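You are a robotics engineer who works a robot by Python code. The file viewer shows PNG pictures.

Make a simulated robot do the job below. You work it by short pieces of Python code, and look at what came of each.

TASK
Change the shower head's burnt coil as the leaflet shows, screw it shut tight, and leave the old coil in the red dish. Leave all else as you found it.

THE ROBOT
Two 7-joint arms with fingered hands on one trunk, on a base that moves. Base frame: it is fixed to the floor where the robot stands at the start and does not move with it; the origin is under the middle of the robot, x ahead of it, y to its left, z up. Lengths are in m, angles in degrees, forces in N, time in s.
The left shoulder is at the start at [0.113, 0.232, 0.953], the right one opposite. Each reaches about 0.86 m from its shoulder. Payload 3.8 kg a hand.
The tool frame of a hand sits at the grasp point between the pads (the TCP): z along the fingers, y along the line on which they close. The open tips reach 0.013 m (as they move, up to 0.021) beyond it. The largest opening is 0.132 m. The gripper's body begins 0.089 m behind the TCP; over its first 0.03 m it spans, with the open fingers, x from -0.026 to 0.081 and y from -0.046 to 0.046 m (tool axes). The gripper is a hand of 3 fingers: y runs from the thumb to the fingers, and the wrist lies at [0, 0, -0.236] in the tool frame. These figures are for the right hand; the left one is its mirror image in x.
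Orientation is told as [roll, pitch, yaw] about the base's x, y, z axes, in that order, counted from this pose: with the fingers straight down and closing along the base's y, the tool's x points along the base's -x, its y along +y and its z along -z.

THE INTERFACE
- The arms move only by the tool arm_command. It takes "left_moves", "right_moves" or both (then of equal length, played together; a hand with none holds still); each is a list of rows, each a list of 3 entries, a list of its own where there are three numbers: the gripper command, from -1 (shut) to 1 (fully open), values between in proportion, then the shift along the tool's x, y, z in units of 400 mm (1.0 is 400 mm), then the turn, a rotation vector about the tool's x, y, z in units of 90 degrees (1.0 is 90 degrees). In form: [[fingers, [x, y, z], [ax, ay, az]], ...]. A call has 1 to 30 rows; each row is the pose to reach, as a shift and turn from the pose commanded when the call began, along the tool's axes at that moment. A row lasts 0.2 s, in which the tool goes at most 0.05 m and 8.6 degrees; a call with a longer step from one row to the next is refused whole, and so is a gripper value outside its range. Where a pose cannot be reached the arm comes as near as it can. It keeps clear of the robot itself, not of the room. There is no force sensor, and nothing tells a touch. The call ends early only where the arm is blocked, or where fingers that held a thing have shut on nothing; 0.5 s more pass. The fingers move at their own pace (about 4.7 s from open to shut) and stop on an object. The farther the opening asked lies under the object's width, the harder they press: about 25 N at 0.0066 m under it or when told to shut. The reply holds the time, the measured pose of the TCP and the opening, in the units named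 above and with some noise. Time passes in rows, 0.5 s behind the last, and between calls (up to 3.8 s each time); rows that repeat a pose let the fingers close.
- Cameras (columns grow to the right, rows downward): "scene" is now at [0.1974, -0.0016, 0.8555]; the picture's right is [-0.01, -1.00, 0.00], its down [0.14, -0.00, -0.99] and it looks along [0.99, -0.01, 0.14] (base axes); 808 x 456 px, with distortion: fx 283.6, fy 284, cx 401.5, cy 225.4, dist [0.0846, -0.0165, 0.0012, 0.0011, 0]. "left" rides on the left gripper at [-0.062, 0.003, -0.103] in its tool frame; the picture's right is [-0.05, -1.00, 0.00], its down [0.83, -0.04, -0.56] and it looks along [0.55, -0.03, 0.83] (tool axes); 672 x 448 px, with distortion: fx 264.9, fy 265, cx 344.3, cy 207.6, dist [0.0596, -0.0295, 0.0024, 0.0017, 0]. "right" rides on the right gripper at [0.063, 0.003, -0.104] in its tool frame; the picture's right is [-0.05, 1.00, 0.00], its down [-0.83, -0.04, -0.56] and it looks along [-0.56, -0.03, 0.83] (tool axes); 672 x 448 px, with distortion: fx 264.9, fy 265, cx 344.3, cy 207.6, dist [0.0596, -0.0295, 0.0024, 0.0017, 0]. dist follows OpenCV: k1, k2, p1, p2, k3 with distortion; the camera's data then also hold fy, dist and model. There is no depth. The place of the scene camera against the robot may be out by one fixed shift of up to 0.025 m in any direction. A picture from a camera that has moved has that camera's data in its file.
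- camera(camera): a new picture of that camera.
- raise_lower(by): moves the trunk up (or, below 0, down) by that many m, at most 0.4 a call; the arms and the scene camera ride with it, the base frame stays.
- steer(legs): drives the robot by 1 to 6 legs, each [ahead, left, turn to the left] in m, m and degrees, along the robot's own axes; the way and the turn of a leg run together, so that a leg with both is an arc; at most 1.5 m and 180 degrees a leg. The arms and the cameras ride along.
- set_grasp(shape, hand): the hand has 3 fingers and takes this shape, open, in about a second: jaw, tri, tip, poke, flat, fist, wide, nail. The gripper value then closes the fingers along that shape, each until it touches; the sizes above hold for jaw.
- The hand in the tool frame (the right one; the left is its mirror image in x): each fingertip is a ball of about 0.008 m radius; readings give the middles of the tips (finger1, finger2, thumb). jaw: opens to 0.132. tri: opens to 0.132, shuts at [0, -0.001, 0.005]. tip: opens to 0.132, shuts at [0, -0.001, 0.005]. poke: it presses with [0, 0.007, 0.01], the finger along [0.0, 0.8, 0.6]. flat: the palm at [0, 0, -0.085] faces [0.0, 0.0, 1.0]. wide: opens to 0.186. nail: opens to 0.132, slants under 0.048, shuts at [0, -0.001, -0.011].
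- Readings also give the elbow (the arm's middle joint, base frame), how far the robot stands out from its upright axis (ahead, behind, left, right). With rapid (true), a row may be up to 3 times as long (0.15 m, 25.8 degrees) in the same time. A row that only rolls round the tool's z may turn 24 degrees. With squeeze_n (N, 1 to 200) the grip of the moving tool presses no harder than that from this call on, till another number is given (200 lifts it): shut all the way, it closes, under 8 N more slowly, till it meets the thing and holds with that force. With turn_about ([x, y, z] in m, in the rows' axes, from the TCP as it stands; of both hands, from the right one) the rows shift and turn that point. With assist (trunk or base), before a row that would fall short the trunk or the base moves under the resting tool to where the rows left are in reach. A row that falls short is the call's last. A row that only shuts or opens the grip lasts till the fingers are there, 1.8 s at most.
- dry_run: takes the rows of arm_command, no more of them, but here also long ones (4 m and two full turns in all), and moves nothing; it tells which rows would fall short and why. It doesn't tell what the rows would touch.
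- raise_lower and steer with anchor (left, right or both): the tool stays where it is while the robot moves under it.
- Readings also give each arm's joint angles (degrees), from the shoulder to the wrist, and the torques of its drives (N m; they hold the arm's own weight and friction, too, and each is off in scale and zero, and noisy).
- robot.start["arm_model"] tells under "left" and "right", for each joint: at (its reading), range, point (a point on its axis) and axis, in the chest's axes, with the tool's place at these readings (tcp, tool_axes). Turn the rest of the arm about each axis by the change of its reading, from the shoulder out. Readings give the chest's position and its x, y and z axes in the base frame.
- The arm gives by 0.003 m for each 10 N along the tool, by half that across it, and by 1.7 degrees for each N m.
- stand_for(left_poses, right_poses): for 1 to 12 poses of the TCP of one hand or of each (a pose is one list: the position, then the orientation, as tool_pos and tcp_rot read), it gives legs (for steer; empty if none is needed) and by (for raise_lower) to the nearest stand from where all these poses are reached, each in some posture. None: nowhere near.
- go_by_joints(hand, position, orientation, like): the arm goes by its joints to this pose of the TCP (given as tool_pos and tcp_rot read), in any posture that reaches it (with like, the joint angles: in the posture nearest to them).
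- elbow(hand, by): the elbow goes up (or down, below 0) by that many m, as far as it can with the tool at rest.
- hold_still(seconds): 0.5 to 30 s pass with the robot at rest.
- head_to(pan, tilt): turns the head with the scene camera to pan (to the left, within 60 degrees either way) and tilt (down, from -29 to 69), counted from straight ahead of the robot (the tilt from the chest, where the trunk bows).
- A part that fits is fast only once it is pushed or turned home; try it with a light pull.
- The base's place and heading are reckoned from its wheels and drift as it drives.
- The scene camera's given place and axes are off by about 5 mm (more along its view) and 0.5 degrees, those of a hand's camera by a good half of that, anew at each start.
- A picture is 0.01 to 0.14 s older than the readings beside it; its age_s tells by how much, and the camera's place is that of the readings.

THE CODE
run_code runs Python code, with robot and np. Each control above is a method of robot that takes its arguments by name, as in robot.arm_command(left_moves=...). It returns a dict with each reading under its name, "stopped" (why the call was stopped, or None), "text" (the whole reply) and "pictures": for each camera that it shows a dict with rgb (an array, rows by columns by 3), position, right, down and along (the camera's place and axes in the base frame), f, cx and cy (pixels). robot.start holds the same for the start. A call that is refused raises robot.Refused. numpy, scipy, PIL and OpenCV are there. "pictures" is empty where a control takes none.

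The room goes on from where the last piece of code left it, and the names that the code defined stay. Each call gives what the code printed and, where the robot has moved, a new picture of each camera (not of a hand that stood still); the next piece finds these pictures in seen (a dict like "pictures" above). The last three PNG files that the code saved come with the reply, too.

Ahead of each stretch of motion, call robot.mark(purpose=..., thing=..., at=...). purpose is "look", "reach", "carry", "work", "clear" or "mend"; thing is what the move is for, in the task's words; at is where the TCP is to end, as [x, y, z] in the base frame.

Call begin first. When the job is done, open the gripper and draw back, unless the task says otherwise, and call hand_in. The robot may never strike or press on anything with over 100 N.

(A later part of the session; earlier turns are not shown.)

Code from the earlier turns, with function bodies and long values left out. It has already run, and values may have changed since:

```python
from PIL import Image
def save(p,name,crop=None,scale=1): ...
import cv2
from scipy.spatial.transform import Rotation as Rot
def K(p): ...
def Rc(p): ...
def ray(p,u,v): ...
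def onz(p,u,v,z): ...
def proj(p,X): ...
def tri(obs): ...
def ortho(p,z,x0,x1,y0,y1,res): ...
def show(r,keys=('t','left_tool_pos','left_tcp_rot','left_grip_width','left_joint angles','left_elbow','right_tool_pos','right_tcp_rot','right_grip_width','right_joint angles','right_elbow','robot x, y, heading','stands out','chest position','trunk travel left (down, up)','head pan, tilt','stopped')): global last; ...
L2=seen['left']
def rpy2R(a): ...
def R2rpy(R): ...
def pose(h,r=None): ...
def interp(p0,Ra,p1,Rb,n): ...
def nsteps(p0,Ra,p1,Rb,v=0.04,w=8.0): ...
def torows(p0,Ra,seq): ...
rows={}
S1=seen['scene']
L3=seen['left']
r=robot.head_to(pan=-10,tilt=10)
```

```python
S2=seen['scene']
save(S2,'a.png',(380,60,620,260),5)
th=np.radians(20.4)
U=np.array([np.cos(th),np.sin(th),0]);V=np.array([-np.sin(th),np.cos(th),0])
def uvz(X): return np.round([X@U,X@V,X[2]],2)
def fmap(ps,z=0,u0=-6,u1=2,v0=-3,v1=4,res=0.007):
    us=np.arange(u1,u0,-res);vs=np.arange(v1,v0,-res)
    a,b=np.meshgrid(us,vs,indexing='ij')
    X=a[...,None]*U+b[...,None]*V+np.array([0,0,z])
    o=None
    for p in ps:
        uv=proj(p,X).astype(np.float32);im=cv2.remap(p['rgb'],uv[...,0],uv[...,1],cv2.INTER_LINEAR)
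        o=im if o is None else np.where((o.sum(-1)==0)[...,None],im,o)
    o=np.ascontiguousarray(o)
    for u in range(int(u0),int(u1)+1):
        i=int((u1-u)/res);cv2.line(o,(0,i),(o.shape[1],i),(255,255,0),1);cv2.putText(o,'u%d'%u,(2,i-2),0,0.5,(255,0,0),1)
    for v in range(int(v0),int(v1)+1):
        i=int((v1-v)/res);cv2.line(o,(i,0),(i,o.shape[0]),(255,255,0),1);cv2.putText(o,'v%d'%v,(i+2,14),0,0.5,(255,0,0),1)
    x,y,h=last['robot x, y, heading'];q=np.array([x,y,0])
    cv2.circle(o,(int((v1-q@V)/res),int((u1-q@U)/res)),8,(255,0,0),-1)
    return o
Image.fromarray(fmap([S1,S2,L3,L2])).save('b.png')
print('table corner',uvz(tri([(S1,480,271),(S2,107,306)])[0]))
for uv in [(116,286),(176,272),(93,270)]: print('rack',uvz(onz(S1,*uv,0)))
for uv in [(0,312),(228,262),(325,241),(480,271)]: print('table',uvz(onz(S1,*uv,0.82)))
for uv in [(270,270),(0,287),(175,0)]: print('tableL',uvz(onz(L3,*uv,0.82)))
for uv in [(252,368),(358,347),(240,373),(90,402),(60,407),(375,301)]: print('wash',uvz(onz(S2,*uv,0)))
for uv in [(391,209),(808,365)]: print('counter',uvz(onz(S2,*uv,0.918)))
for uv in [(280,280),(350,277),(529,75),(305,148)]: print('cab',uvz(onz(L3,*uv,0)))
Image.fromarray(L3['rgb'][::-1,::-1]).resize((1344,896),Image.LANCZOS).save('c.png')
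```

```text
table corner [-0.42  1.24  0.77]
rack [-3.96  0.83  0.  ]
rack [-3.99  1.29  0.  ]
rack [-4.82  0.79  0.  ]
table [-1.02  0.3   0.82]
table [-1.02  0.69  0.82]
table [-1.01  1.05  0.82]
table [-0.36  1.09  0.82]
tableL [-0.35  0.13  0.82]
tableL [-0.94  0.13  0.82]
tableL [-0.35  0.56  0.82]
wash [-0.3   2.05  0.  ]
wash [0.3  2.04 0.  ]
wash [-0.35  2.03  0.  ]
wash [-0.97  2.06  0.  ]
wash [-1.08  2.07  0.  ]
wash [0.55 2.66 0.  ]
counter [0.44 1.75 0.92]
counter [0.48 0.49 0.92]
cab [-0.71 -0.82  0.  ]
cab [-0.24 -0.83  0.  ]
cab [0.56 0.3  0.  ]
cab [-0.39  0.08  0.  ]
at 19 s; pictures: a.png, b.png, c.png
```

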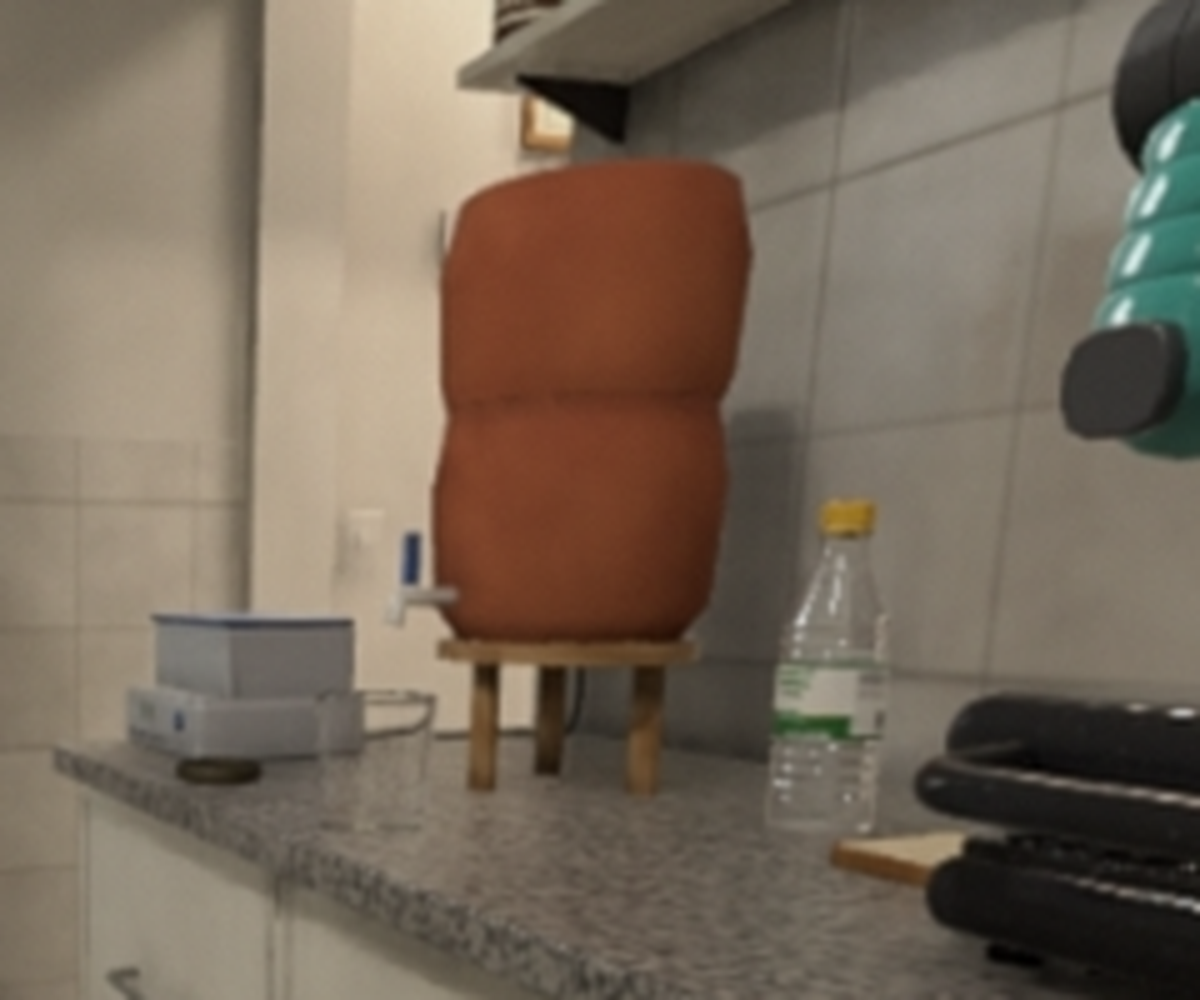

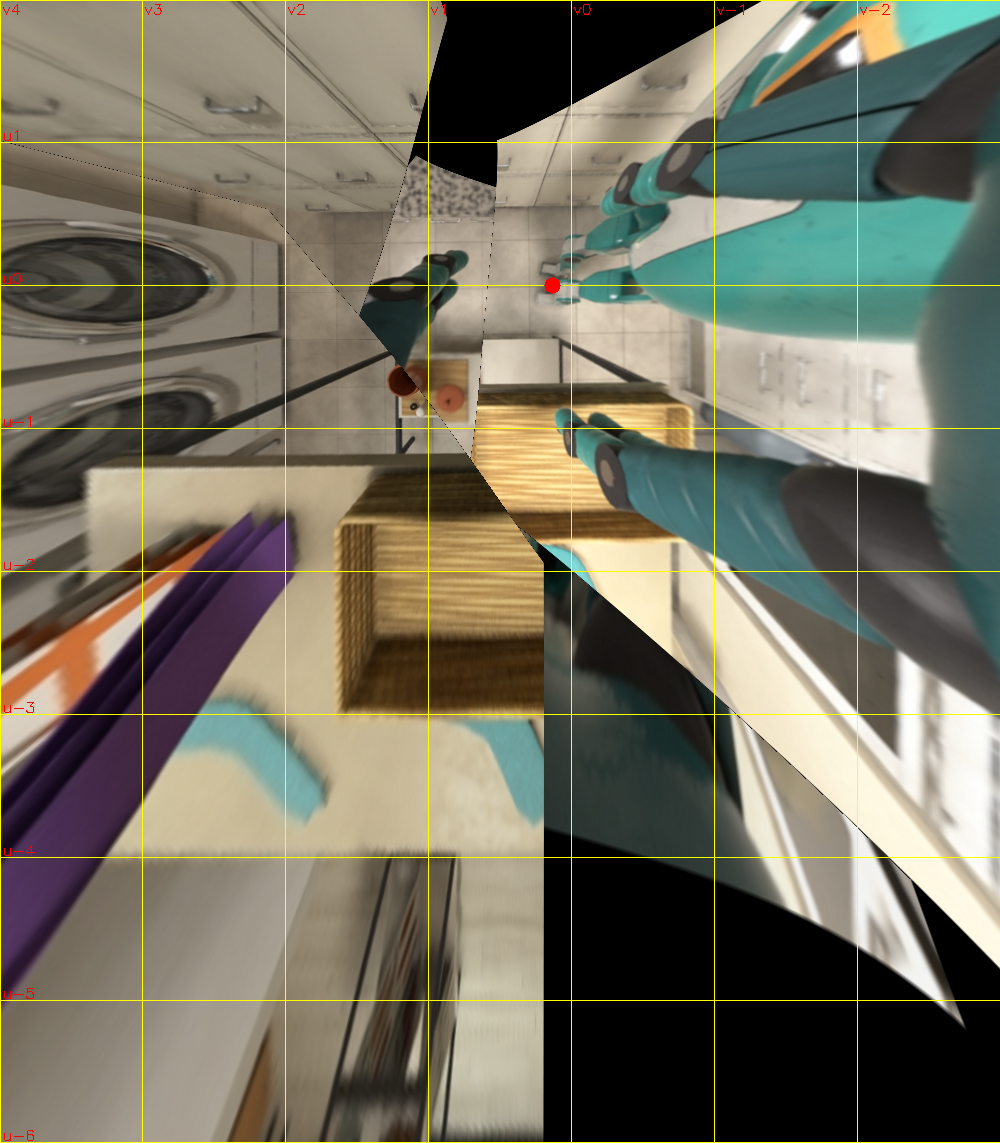

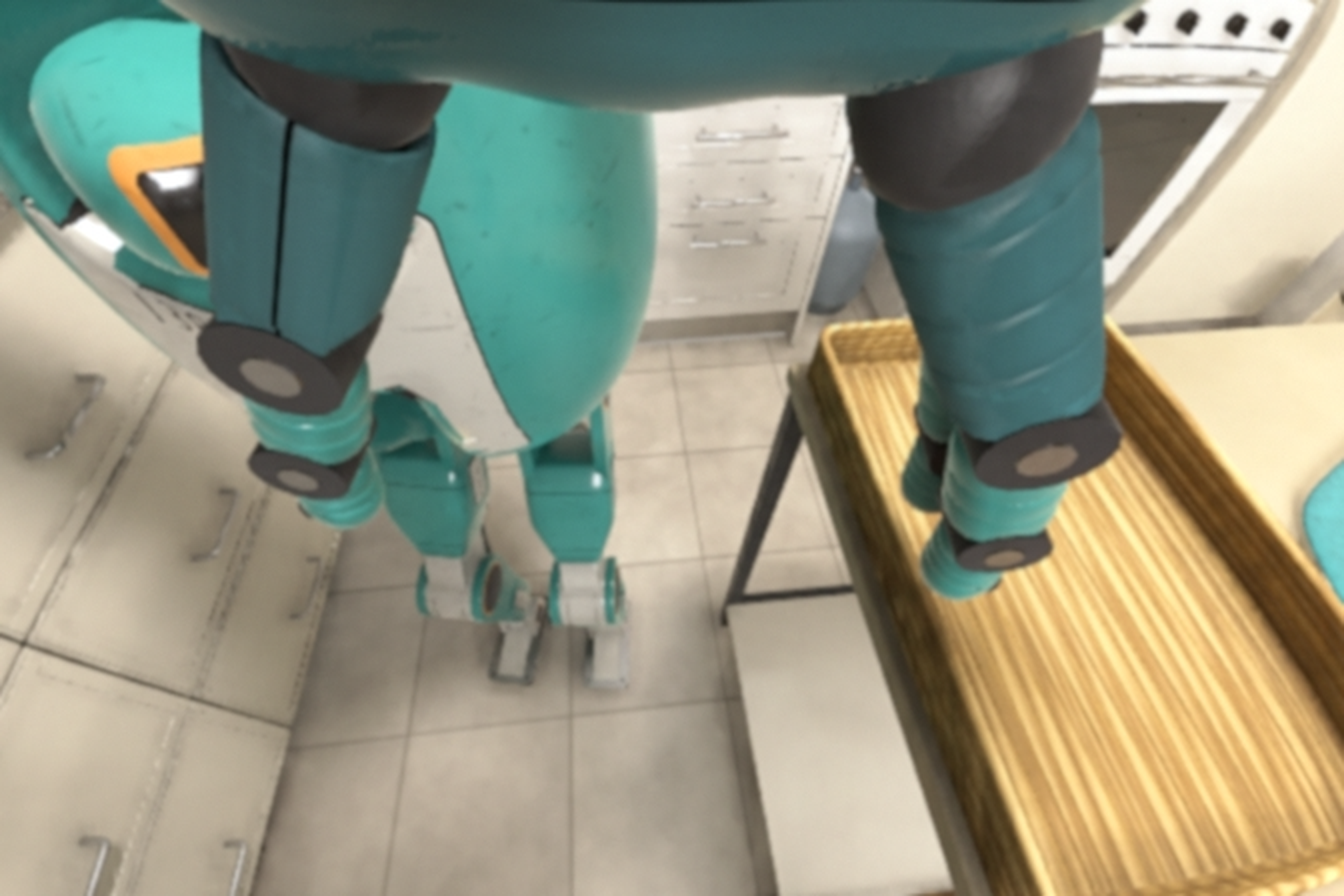

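```python
def rob(r=None):
    x,y,h=(r or last)['robot x, y, heading'];return np.array([x,y,0]),h
def leg(q0,h0,q1,h1):
    d=Rot.from_euler('z',-h0,degrees=True).apply(q1-q0);t=(h1-h0+180)%360-180;a=np.radians(t)
    if abs(a)<1e-4: return [float(d[0]),float(d[1]),0.]
    A=np.array([[np.sin(a)/a,-(1-np.cos(a))/a],[(1-np.cos(a))/a,np.sin(a)/a]])
    x=np.linalg.solve(A,d[:2]);return [float(x[0]),float(x[1]),float(t)]
q,h=rob()
lg=leg(q,h,0.0*U-0.32*V,200.4);print(lg)
robot.mark(purpose="look",thing="shower head",at=list(-0.3*U-0.32*V+[0,0,1.1]))
r=robot.steer(legs=[lg]);show(r);print(uvz(rob()[0]))
```

```text
[-0.3838010813872596, 0.33763103331461797, 98.0]
t 24.4
left_tool_pos [-0.0941, -0.602, 1.1031]
left_tcp_rot [0.0, 0.0, -159.3]
left_grip_width 0.1321
left_joint angles [108.1, 83.4, -70.7, 132.5, -61.8, 91.4, -16.0]
left_elbow [0.1041, -0.8254, 1.3139]
right_tool_pos [-0.2423, -0.2093, 1.1027]
right_tcp_rot [0.0, 0.0, -159.4]
right_grip_width 0.132
right_joint angles [112.6, 83.8, -75.7, 132.6, -61.1, 89.6, 163.3]
right_elbow [-0.2354, 0.091, 1.3272]
robot x, y, heading [0.1118, -0.2999, -159.4]
stands out [0.386, 0.28, 0.556, 0.555]
chest position [0.1246, -0.2936, 1.1811]
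trunk travel left (down, up) [-0.477, 0.004]
head pan, tilt [-9.9, 10.1]
stopped None
>> cut short: leg 1
[ 0.   -0.32  0.  ]
at 24 s; pictures: scene, right, left
```

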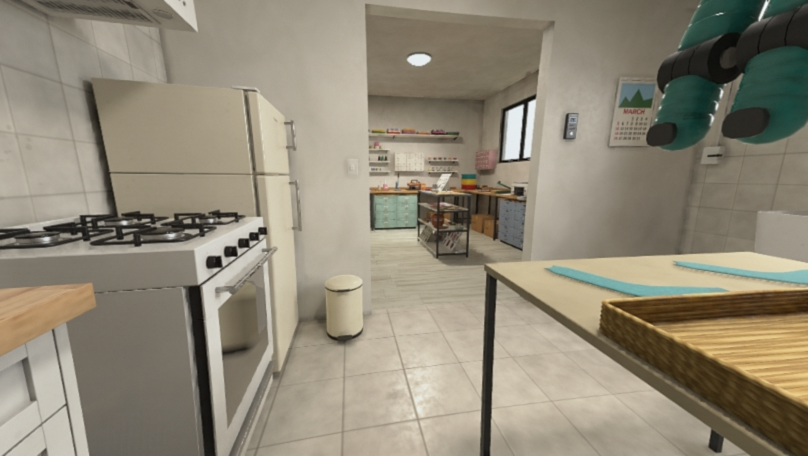

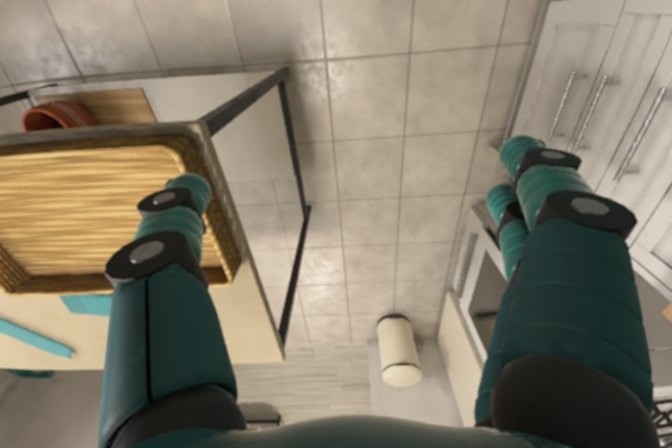

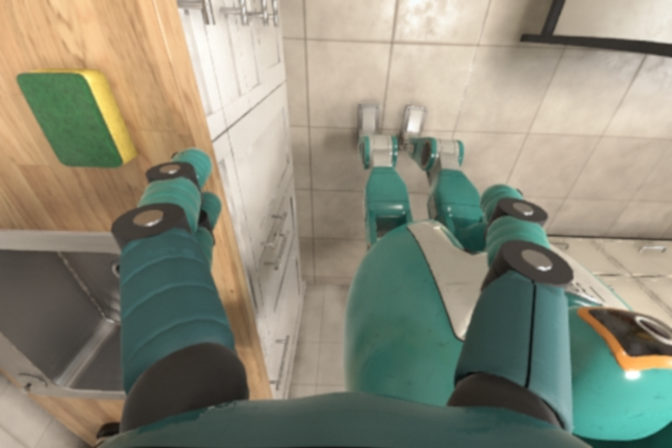

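```python
S3=seen['scene'];R4=seen['right']
save(S3,'a.png',(360,130,540,270),6)
Image.fromarray(fmap([S3,R4])).save('b.png')
for n,uv,z in [('doorL',(372,312),0),('bin',(345,342),0),('binR',(363,333),0),('fridge near',(279,375),0),('fridge far',(298,325),0),('table far',(485,265),0.78),('stove',(197,250),0.9),('stove',(262,217),0.9),('rack',(437,258),0),('rack',(467,257),0),('rack',(418,242),0),('counter',(93,284),0.91)]:
    print(n,uvz(onz(S3,*uv,z)))
print('doorR',tri([(S3,536,185),(S1,215,195)])[1],uvz(tri([(S3,536,185),(S1,215,195)])[0]))
print('thermo',uvz(tri([(S3,571,126),(S1,246,123)])[0]))
print('leaflet top',uvz(tri([(S3,450,173),(S1,137,170)])[0]))
for n,uv,z in [('table near',(203,122),0.78),('table far',(284,362),0.78),('leg',(288,70),0),('leg',(310,207),0),('doorL',(368,345),0)]:
    print(n,uvz(onz(R4,*uv,z)))
def onu(p,a,b,u):
    d=ray(p,a,b);return p['position']+d*(u-U@p['position'])/(U@d)
print('fridge top',uvz(onu(S3,258,90,-1.75)),'handle',uvz(onu(S3,300,230,-2.2)),'oven handle',uvz(onu(S3,235,291,-1.1)),uvz(onu(S3,277,248,-1.6)),'hood',uvz(onu(S3,198,30,-1.65)))
```

```text
doorL [-2.39 -0.17  0.  ]
bin [-2.01 -0.38  0.  ]
binR [-2.09 -0.26  0.  ]
fridge near [-1.76 -0.72  0.  ]
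fridge far [-2.29 -0.72  0.  ]
table far [-1.12  0.15  0.78]
stove [-1.02 -0.69  0.9 ]
stove [-1.6 -0.7  0.9]
rack [-3.75  0.78  0.  ]
rack [-3.73  1.19  0.  ]
rack [-4.68  0.73  0.  ]
counter [-0.78 -0.72  0.91]
doorR [array([0.1, 3.9]), array([-1.1, -4.5])] [-2.33  1.14  0.97]
thermo [-2.4   1.44  1.46]
leaflet top [-4.67  1.24  1.12]
table near [-0.35  0.12  0.78]
table far [-1.08  0.11  0.78]
leg [-0.37  0.12  0.  ]
leg [-1.03  0.11  0.  ]
doorL [-2.4  -0.21  0.  ]
fridge top [-1.75 -0.71  1.47] handle [-2.2  -0.66  0.72] oven handle [-1.1  -0.64  0.75] [-1.6  -0.65  0.75] hood [-1.65 -0.88  1.64]
at 24 s; pictures: a.png, b.png
```

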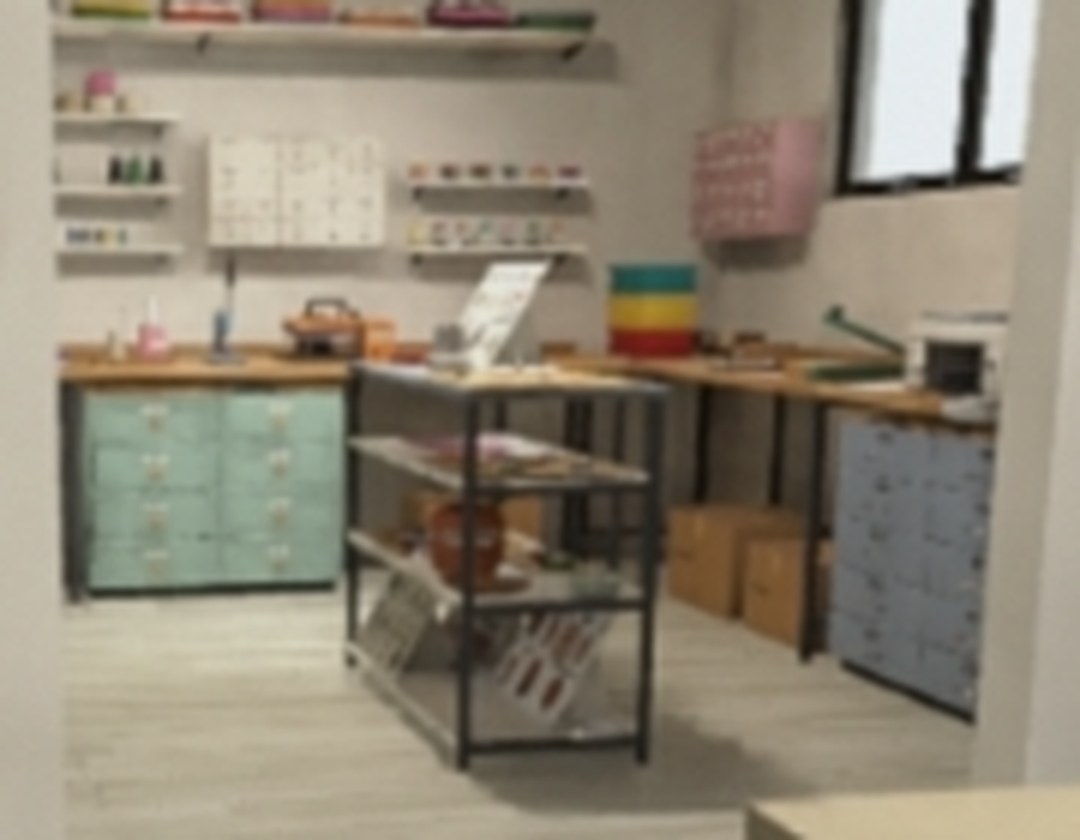

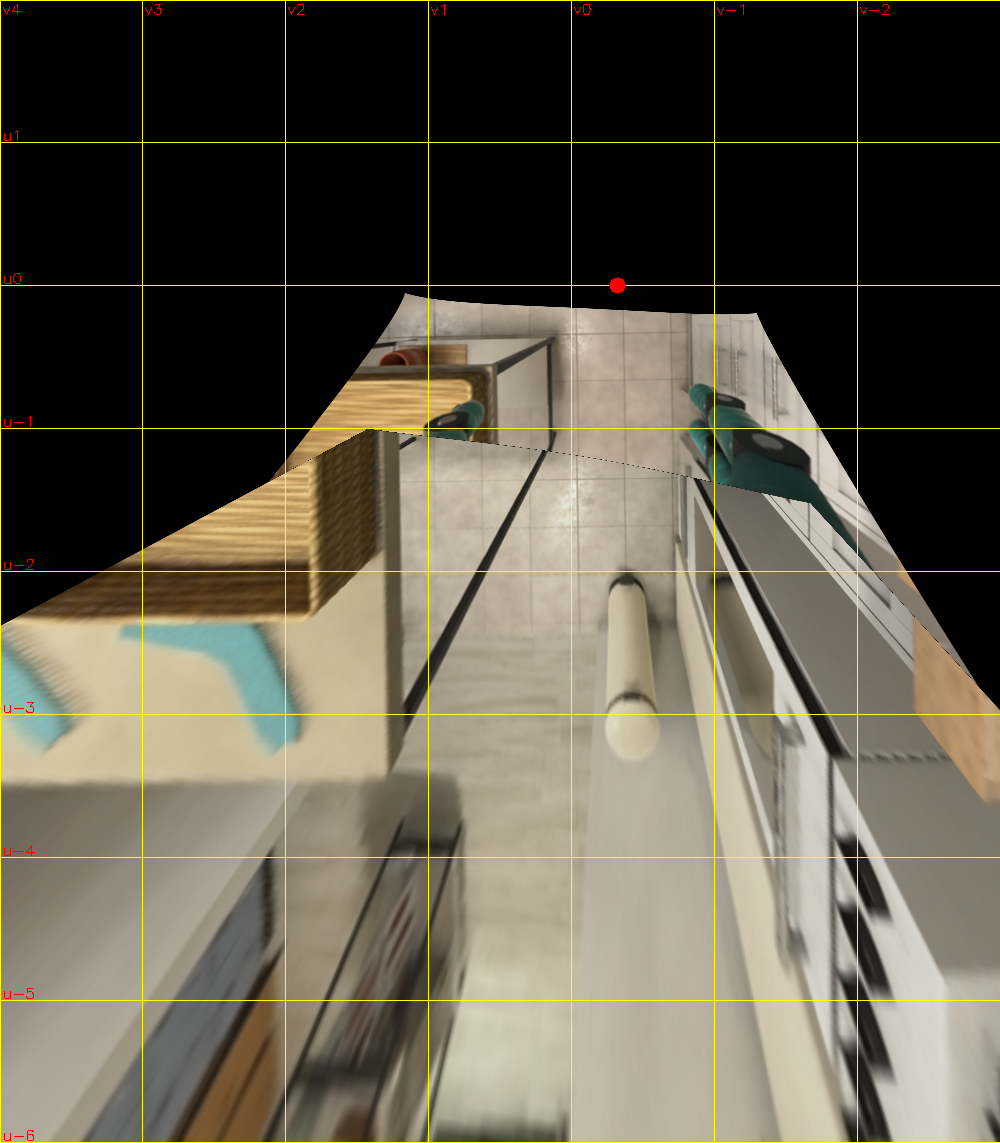

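```python
from scipy.optimize import least_squares
AM=robot.start['arm_model']
def fk_chest(h,q):
    m=AM[h];R=np.eye(3);t=np.zeros(3);pts=[]
    for i in range(7):
        a=np.array(m['axis'][i]);a=a/np.linalg.norm(a);p=np.array(m['point'][i])
        pts.append(R@p+t)
        Ri=Rot.from_rotvec(a*np.radians(q[i]-m['at'][i])).as_matrix()
        t=R@(p-Ri@p)+t;R=R@Ri
    return R@np.array(m['tcp'])+t,R@np.array(m['tool_axes']).T,np.array(pts)
def chest(r=None):
    r=r or last;return np.array(r['chest position']),np.array(r['chest axes']).T
def fk(h,q,ch=None):
    c,C=ch or chest();p,R,pts=fk_chest(h,q);return c+C@p,C@R,c+pts@C.T
for h in('left','right'):
    p,R,pts=fk(h,last[h+'_joint angles']);print(p,R2rpy(R),pts[3],last[h+'_tool_pos'],last[h+'_elbow'])
def ik(h,p,R,q0,ch=None,ez=None,w=1e-5):
    rg=np.array(AM[h]['range']);q0=np.clip(np.array(q0,float),rg[:,0]+.1,rg[:,1]-.1)
    def f(q):
        a,b,pts=fk(h,q,ch)
        e=[a-p,0.2*Rot.from_matrix(R.T@b).as_rotvec(),w*(q-q0)]
        if ez is not None: e.append([0.05*(pts[3][2]-ez)])
        return np.concatenate(e)
    s=least_squares(f,q0,bounds=(rg[:,0],rg[:,1]))
    return s.x,np.linalg.norm(s.fun[:6])
q,hd=rob();B=Rot.from_euler('z',hd,degrees=True).as_matrix()
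for pitch,pos in [(0,[0.3,0.21,1.1]),(0,[0.45,0.15,1.1]),(-45,[0.45,0.2,1.1]),(-60,[0.5,0.2,1.1])]:
    for ez in (1.3,1.15,1.0):
        j,e=ik('left',q+B@pos,B@rpy2R([0,pitch,0]),last['left_joint angles'],ez=ez)
        print(pitch,pos,j.round(),round(e,4),(B.T@(fk('left',j)[2][3]-q)).round(2))
```

```text
[-0.09384145 -0.6013898   1.10264249] [-1.57860820e-02 -9.53021739e-03 -1.59221215e+02] [ 0.10497496 -0.82377139  1.31763606] [-0.0941, -0.602, 1.1031] [0.1041, -0.8254, 1.3139]
[-0.24154284 -0.20830059  1.10438915] [ 1.33678652e-02 -7.75844398e-02 -1.59365606e+02] [-0.23589105  0.09062121  1.32824944] [-0.2423, -0.2093, 1.1027] [-0.2354, 0.091, 1.3272]
0 [0.3, 0.21, 1.1] [101.  82. -63. 132. -63.  94. -15.] 0.0 [0.2  0.49 1.3 ]
0 [0.3, 0.21, 1.1] [ 76.  67. -29. 131. -68. 115.  -5.] 0.0002 [0.25 0.47 1.2 ]
0 [0.3, 0.21, 1.1] [ 75.  67. -28. 131. -68. 115.  -5.] 0.0008 [0.25 0.47 1.2 ]
0 [0.45, 0.15, 1.1] [107.  60. -74.  98. -72.  95. -28.] 0.0 [0.29 0.4  1.3 ]
0 [0.45, 0.15, 1.1] [ 88.  50. -44.  98. -86. 115. -24.] 0.0002 [0.32 0.38 1.21]
0 [0.45, 0.15, 1.1] [ 87.  50. -44.  98. -86. 115. -24.] 0.0008 [0.32 0.38 1.21]
-45 [0.45, 0.2, 1.1] [ 103.   81.  -78.  141. -118.   77.   -1.] 0.0 [0.2  0.49 1.3 ]
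-45 [0.45, 0.2, 1.1] [  66.   64.  -31.  139. -124.  104.  -17.] 0.0 [0.25 0.47 1.15]
-45 [0.45, 0.2, 1.1] [  58.   51.  -19.  139. -131.  115.  -26.] 0.0006 [0.26 0.44 1.09]
-60 [0.5, 0.2, 1.1] [ 106.   79.  -92.  140. -144.   73.   10.] 0.0 [0.22 0.48 1.3 ]
-60 [0.5, 0.2, 1.1] [  64.   67.  -42.  139. -146.   91.  -14.] 0.0 [0.23 0.48 1.15]
-60 [0.5, 0.2, 1.1] [  47.   38.  -15.  138. -160.  107.  -45.] 0.0 [0.24 0.4  1.  ]
at 24 s; pictures: none, as the robot has not moved
```

```python
def body(r=None):
    q,hd=rob(r);return q,Rot.from_euler('z',hd,degrees=True).as_matrix()
q,B=body()
rows={}
for h,tp in (('left',[0.48,0.16,1.16]),('right',[0.48,-0.16,1.16])):
    p0,Ra=pose(h)
    rows[h+'_moves']=torows(p0,Ra,[(p,R,1) for p,R in interp(p0,Ra,q+B@tp,Ra,6)])
robot.mark(purpose="reach",thing="shower head",at=list(-2.7*U+0.45*V+[0,0,1.16]))
r=robot.arm_command(**rows);show(r)
def legs_uv(wps):
    q,h=rob();out=[]
    for u,v,hh in wps:
        q1=u*U+v*V;out.append(leg(q,h,q1,hh+20.4));q,h=q1,hh+20.4
    return out
if max(r['stands out'][2:])<0.48:
    r=robot.steer(legs=legs_uv([(-1.2,-0.26,177),(-1.62,0.07,140)]));show(r);print(uvz(rob()[0]))
```

```text
t 26.6
left_tool_pos [-0.2834, -0.6204, 1.1564]
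left_tcp_rot [0.0, 0.0, -159.3]
left_grip_width 0.1321
left_joint angles [111.9, 57.1, -74.2, 84.9, -69.6, 101.8, -35.4]
left_elbow [-0.0296, -0.7574, 1.3247]
right_tool_pos [-0.3958, -0.3174, 1.159]
right_tcp_rot [0.0, 0.1, -159.4]
right_grip_width 0.132
right_joint angles [114.2, 57.9, -77.5, 85.3, -67.7, 100.3, 144.0]
right_elbow [-0.2939, -0.046, 1.3317]
robot x, y, heading [0.1118, -0.2999, -159.4]
stands out [0.569, 0.28, 0.448, 0.451]
chest position [0.1245, -0.2935, 1.1812]
trunk travel left (down, up) [-0.477, 0.004]
head pan, tilt [-9.9, 10.1]
stopped None
>> left joints allow a turn about the tool's z of: [140.0, -230.0]
>> right joints allow a turn about the tool's z of: [30.0, -320.0]
t 35.8
left_tool_pos [-2.0305, -0.4948, 1.1554]
left_tcp_rot [0.1, 0.0, 160.7]
left_grip_width 0.1321
left_joint angles [111.9, 57.0, -74.2, 84.9, -69.6, 101.8, -35.4]
left_elbow [-1.9214, -0.765, 1.3182]
right_tool_pos [-1.9219, -0.1908, 1.1578]
right_tcp_rot [0.1, -0.1, 160.8]
right_grip_width 0.132
right_joint angles [114.2, 58.0, -77.5, 85.3, -67.7, 100.3, 143.9]
right_elbow [-1.6667, -0.0495, 1.3297]
robot x, y, heading [-1.5248, -0.5021, 160.5]
stands out [0.57, 0.28, 0.448, 0.451]
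chest position [-1.5086, -0.5061, 1.1809]
trunk travel left (down, up) [-0.477, 0.004]
head pan, tilt [-9.9, 10.1]
stopped None
[-1.6   0.06  0.  ]
at 36 s; pictures: scene, right, left
```

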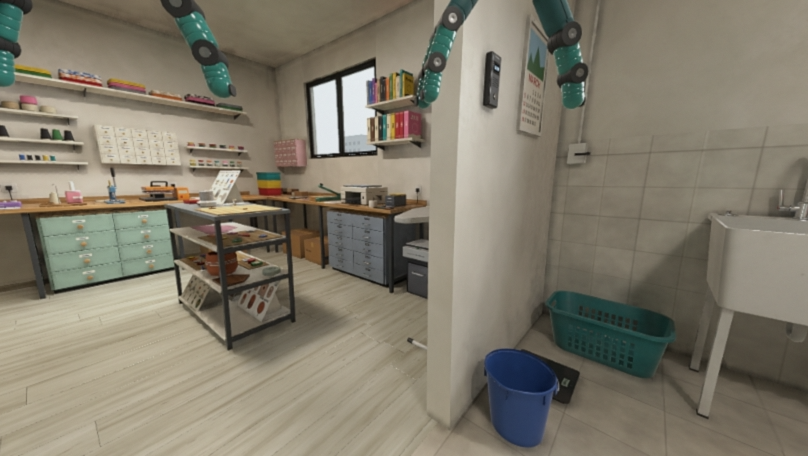

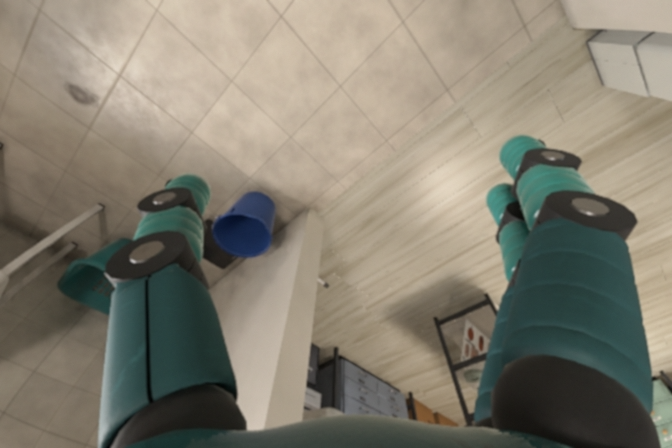

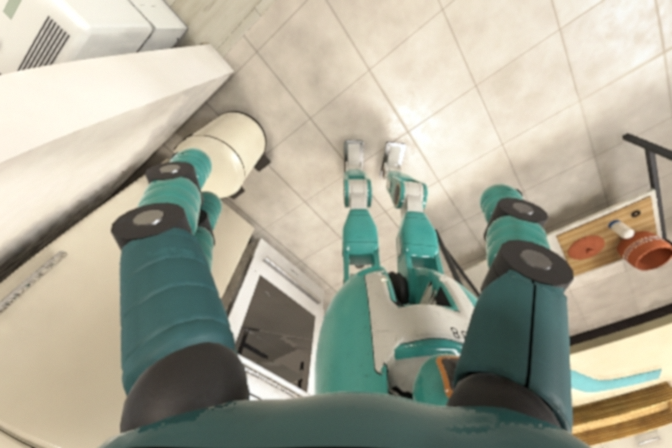

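```python
S4=seen['scene'];R5=seen['right'];L5=seen['left']
save(S4,'a.png',(150,160,310,240),7)
for n,p,uv in [('jambR',S4,(451,430)),('jambR2',S4,(427,410)),('jambR',R5,(310,209)),('jambL',L5,(233,72)),('jambL2',L5,(210,44)),('thing',R5,(588,42)),('thing',R5,(604,86)),('rack',S4,(229,350)),('rack',S4,(294,322)),('rack',S4,(180,304)),('foot',S4,(408,340))]:
    print(n,uvz(onz(p,*uv,0)))
print(uvz(tri([(S4,217,217),(S3,438,195)])[0]),uvz(tri([(S4,165,205),(S3,419,191)])[0]),uvz(tri([(S4,205,195),(S3,434,187)])[0]))
```

```text
jambR [-2.31  1.19  0.  ]
jambR2 [-2.45  1.21  0.  ]
jambR [-2.32  1.17  0.  ]
jambL [-2.28 -0.19  0.  ]
jambL2 [-2.4  -0.18 -0.  ]
thing [-2.51 -0.22  0.  ]
thing [-2.73 -0.22  0.  ]
rack [-3.68  0.8   0.  ]
rack [-3.68  1.22  0.  ]
rack [-4.71  0.79  0.  ]
foot [-2.87  1.59  0.  ]
[-3.66  0.77  0.84] [-5.38  0.91  0.79] [-5.91  1.36  0.84]
at 36 s; pictures: a.png
```

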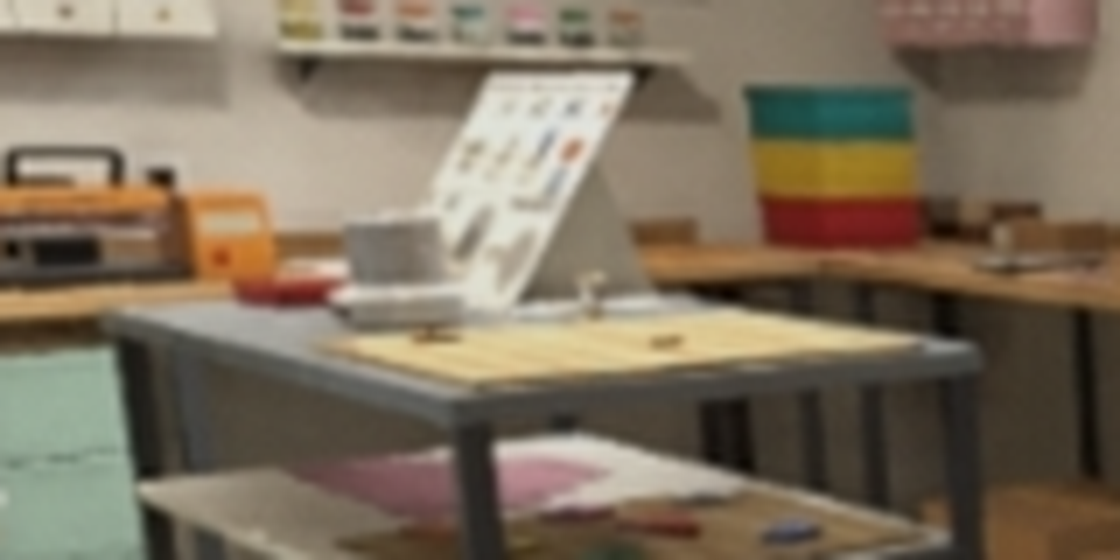

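```python
robot.mark(purpose="reach",thing="shower head",at=list(-3.2*U+0.45*V+[0,0,1.16]))
r=robot.steer(legs=legs_uv([(-2.15,0.47,172),(-2.75,0.46,192)]));show(r,('t','stopped','robot x, y, heading'));print(uvz(rob()[0]))
```

```text
t 43.1
stopped None
robot x, y, heading [-2.7269, -0.5279, -148.2]
[-2.74  0.46  0.  ]
at 43 s; pictures: scene, right, left
```

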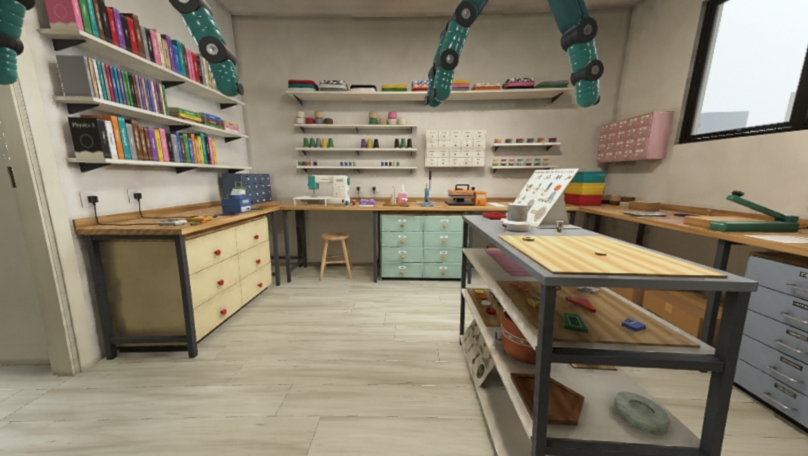

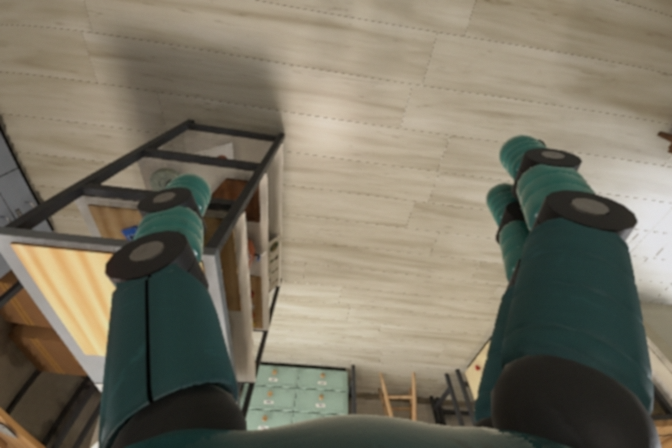

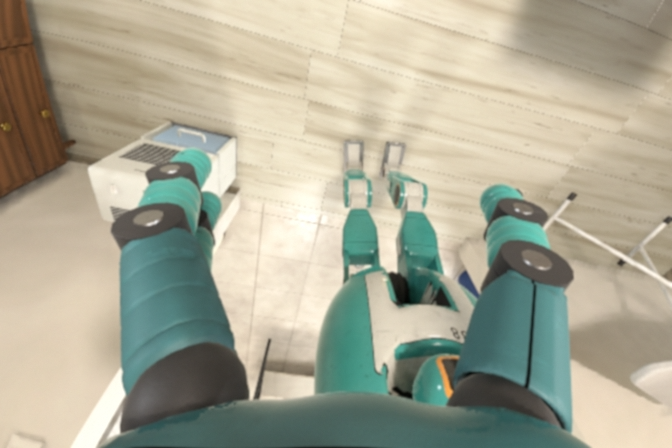

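```python
S5=seen['scene'];R6=seen['right']
save(S5,'a.png',(455,160,625,265),7)
X,e=tri([(S5,545,277),(R6,217,249)]);print(uvz(X),e)
for n,uv in [('near front',(545,277)),('near back',(758,281)),('far front',(462,215.5)),('head',(517,231)),('dish',(494,219)),('coil',(560,230))]:
    print(n,uvz(onz(S5,*uv,0.845)))
for uv in [(283,135),(191,122),(281,287)]: print(uvz(onz(R6,*uv,0)))
print(uvz(onz(S5,460,345,0)),uvz(onz(S5,196,357,0)))
print(uvz(tri([(S5,517,205),(S4,206,191)])[0]))
```

```text
[-3.57  0.72  0.87] [array([-0.1, -0. ]), array([-0.2, -0. ])]
near front [-3.64  0.76  0.84]
near back [-3.65  1.22  0.84]
far front [-4.69  0.76  0.84]
head [-4.21  0.91  0.84]
dish [-4.55  0.91  0.84]
coil [-4.24  1.1   0.84]
[-3.64  0.76  0.  ]
[-3.64  1.18  0.  ]
[-4.74  0.76  0.  ]
[-4.68  0.77  0.  ] [-4.56 -0.84  0.  ]
[-4.36  0.96  0.95]
at 43 s; pictures: a.png
```

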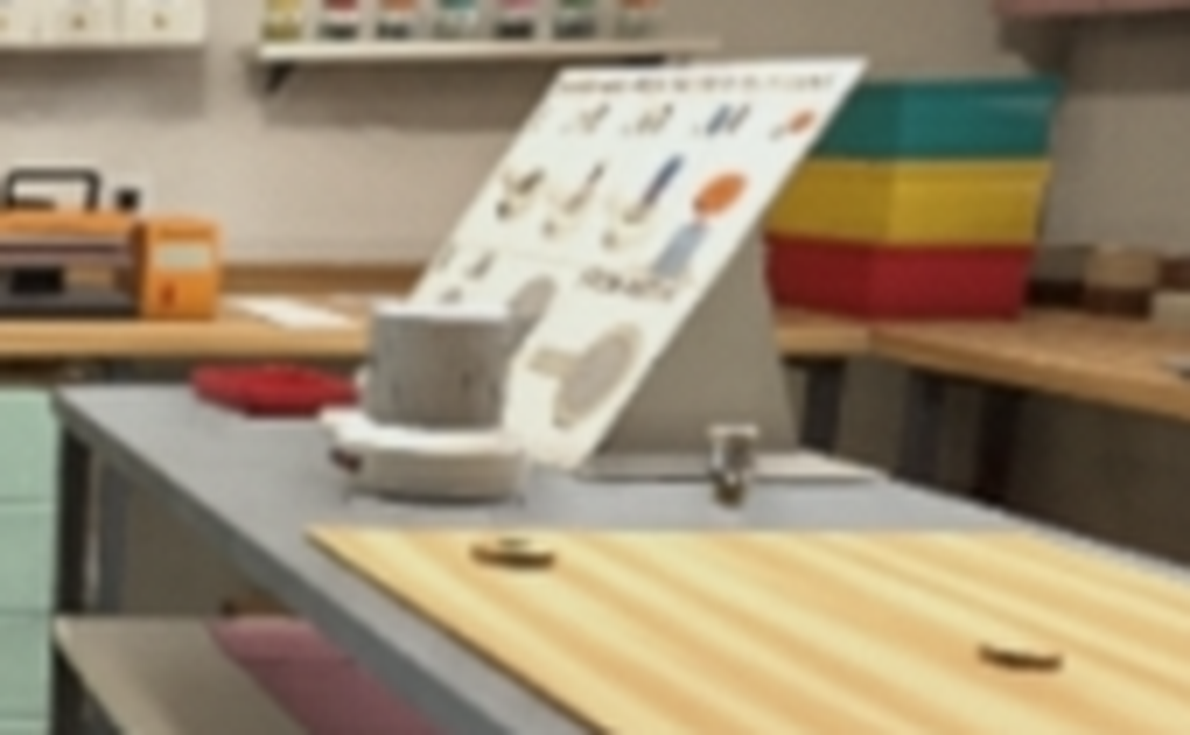

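```python
robot.mark(purpose="reach",thing="shower head",at=list(-4.27*U+0.85*V+[0,0,1.16]))
lg=legs_uv([(-3.7,0.12,190),(-4.27,0.38,90)]);print(lg)
r=robot.steer(legs=lg);show(r,('t','stopped','robot x, y, heading'));print(uvz(rob()[0]))
r=robot.head_to(pan=0,tilt=25);show(r)
```

```text
[[1.0057797167448501, 0.15163510022583804, -1.3999999999999773], [0.6878045039304598, 0.19049115975567396, -100.0]]
t 52.8
stopped None
robot x, y, heading [-4.1076, -1.1306, 110.8]
>> cut short: leg 2
[-4.24  0.37  0.  ]
t 53.9
left_tool_pos [-4.4334, -0.7334, 1.1547]
left_tcp_rot [-0.1, 0.0, 110.7]
left_grip_width 0.1321
left_joint angles [111.8, 57.0, -74.2, 84.9, -69.7, 101.7, -35.4]
left_elbow [-4.5698, -0.9895, 1.3204]
right_tool_pos [-4.1291, -0.6206, 1.1585]
right_tcp_rot [-0.1, 0.1, 110.7]
right_grip_width 0.132
right_joint angles [114.1, 58.0, -77.5, 85.4, -67.8, 100.2, 143.9]
right_elbow [-3.8554, -0.7233, 1.3333]
robot x, y, heading [-4.1077, -1.1305, 110.8]
stands out [0.569, 0.28, 0.448, 0.451]
chest position [-4.1073, -1.1415, 1.1804]
trunk travel left (down, up) [-0.477, 0.004]
head pan, tilt [0.0, 25.0]
stopped None
at 54 s; pictures: scene, right, left
```

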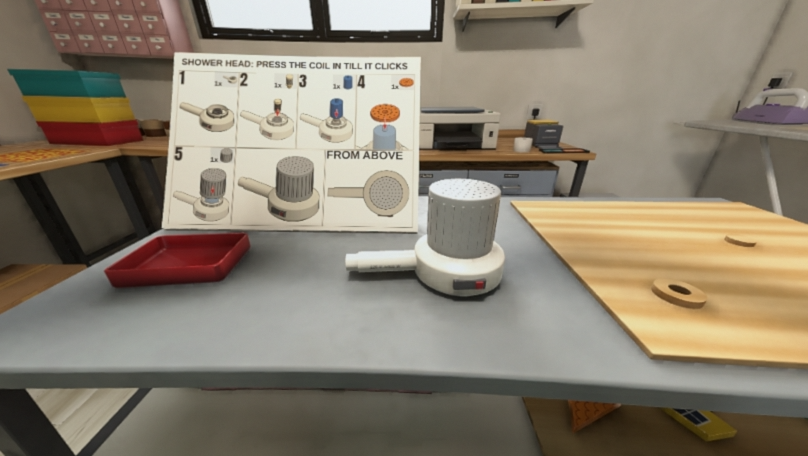

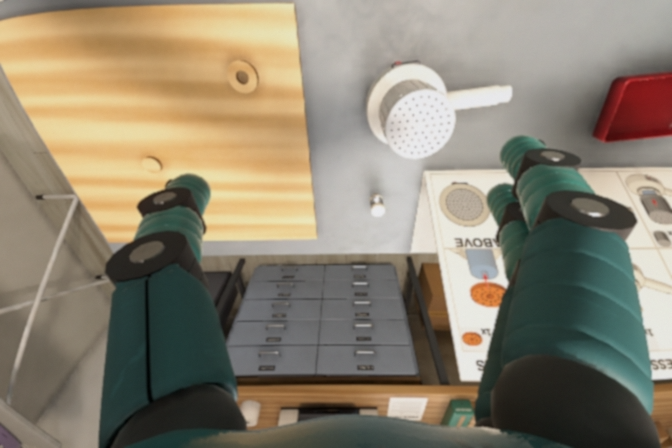

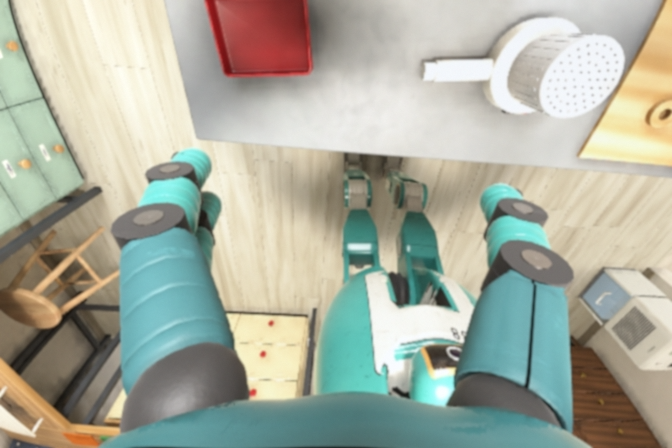

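```python
def avg(cam,n=6):
    ps=[robot.camera(camera=cam)['pictures'][cam] for i in range(n)]
    p=dict(ps[-1]);p['rgb']=np.mean([a['rgb'].astype(float) for a in ps],0).round().astype(np.uint8)
    for k in('position','right','down','along'): p[k]=np.mean([a[k] for a in ps],0)
    return p
S6=avg('scene');R7=avg('right');L7=avg('left')
save(S6,'a.png',(155,45,430,240),5)
save(S6,'b.png',(335,165,520,305),6)
Image.fromarray(R7['rgb']).crop((340,40,560,400)).rotate(180).resize((770,1260),Image.LANCZOS).save('c.png')
```

```text
at 54 s; pictures: a.png, b.png, c.png
```

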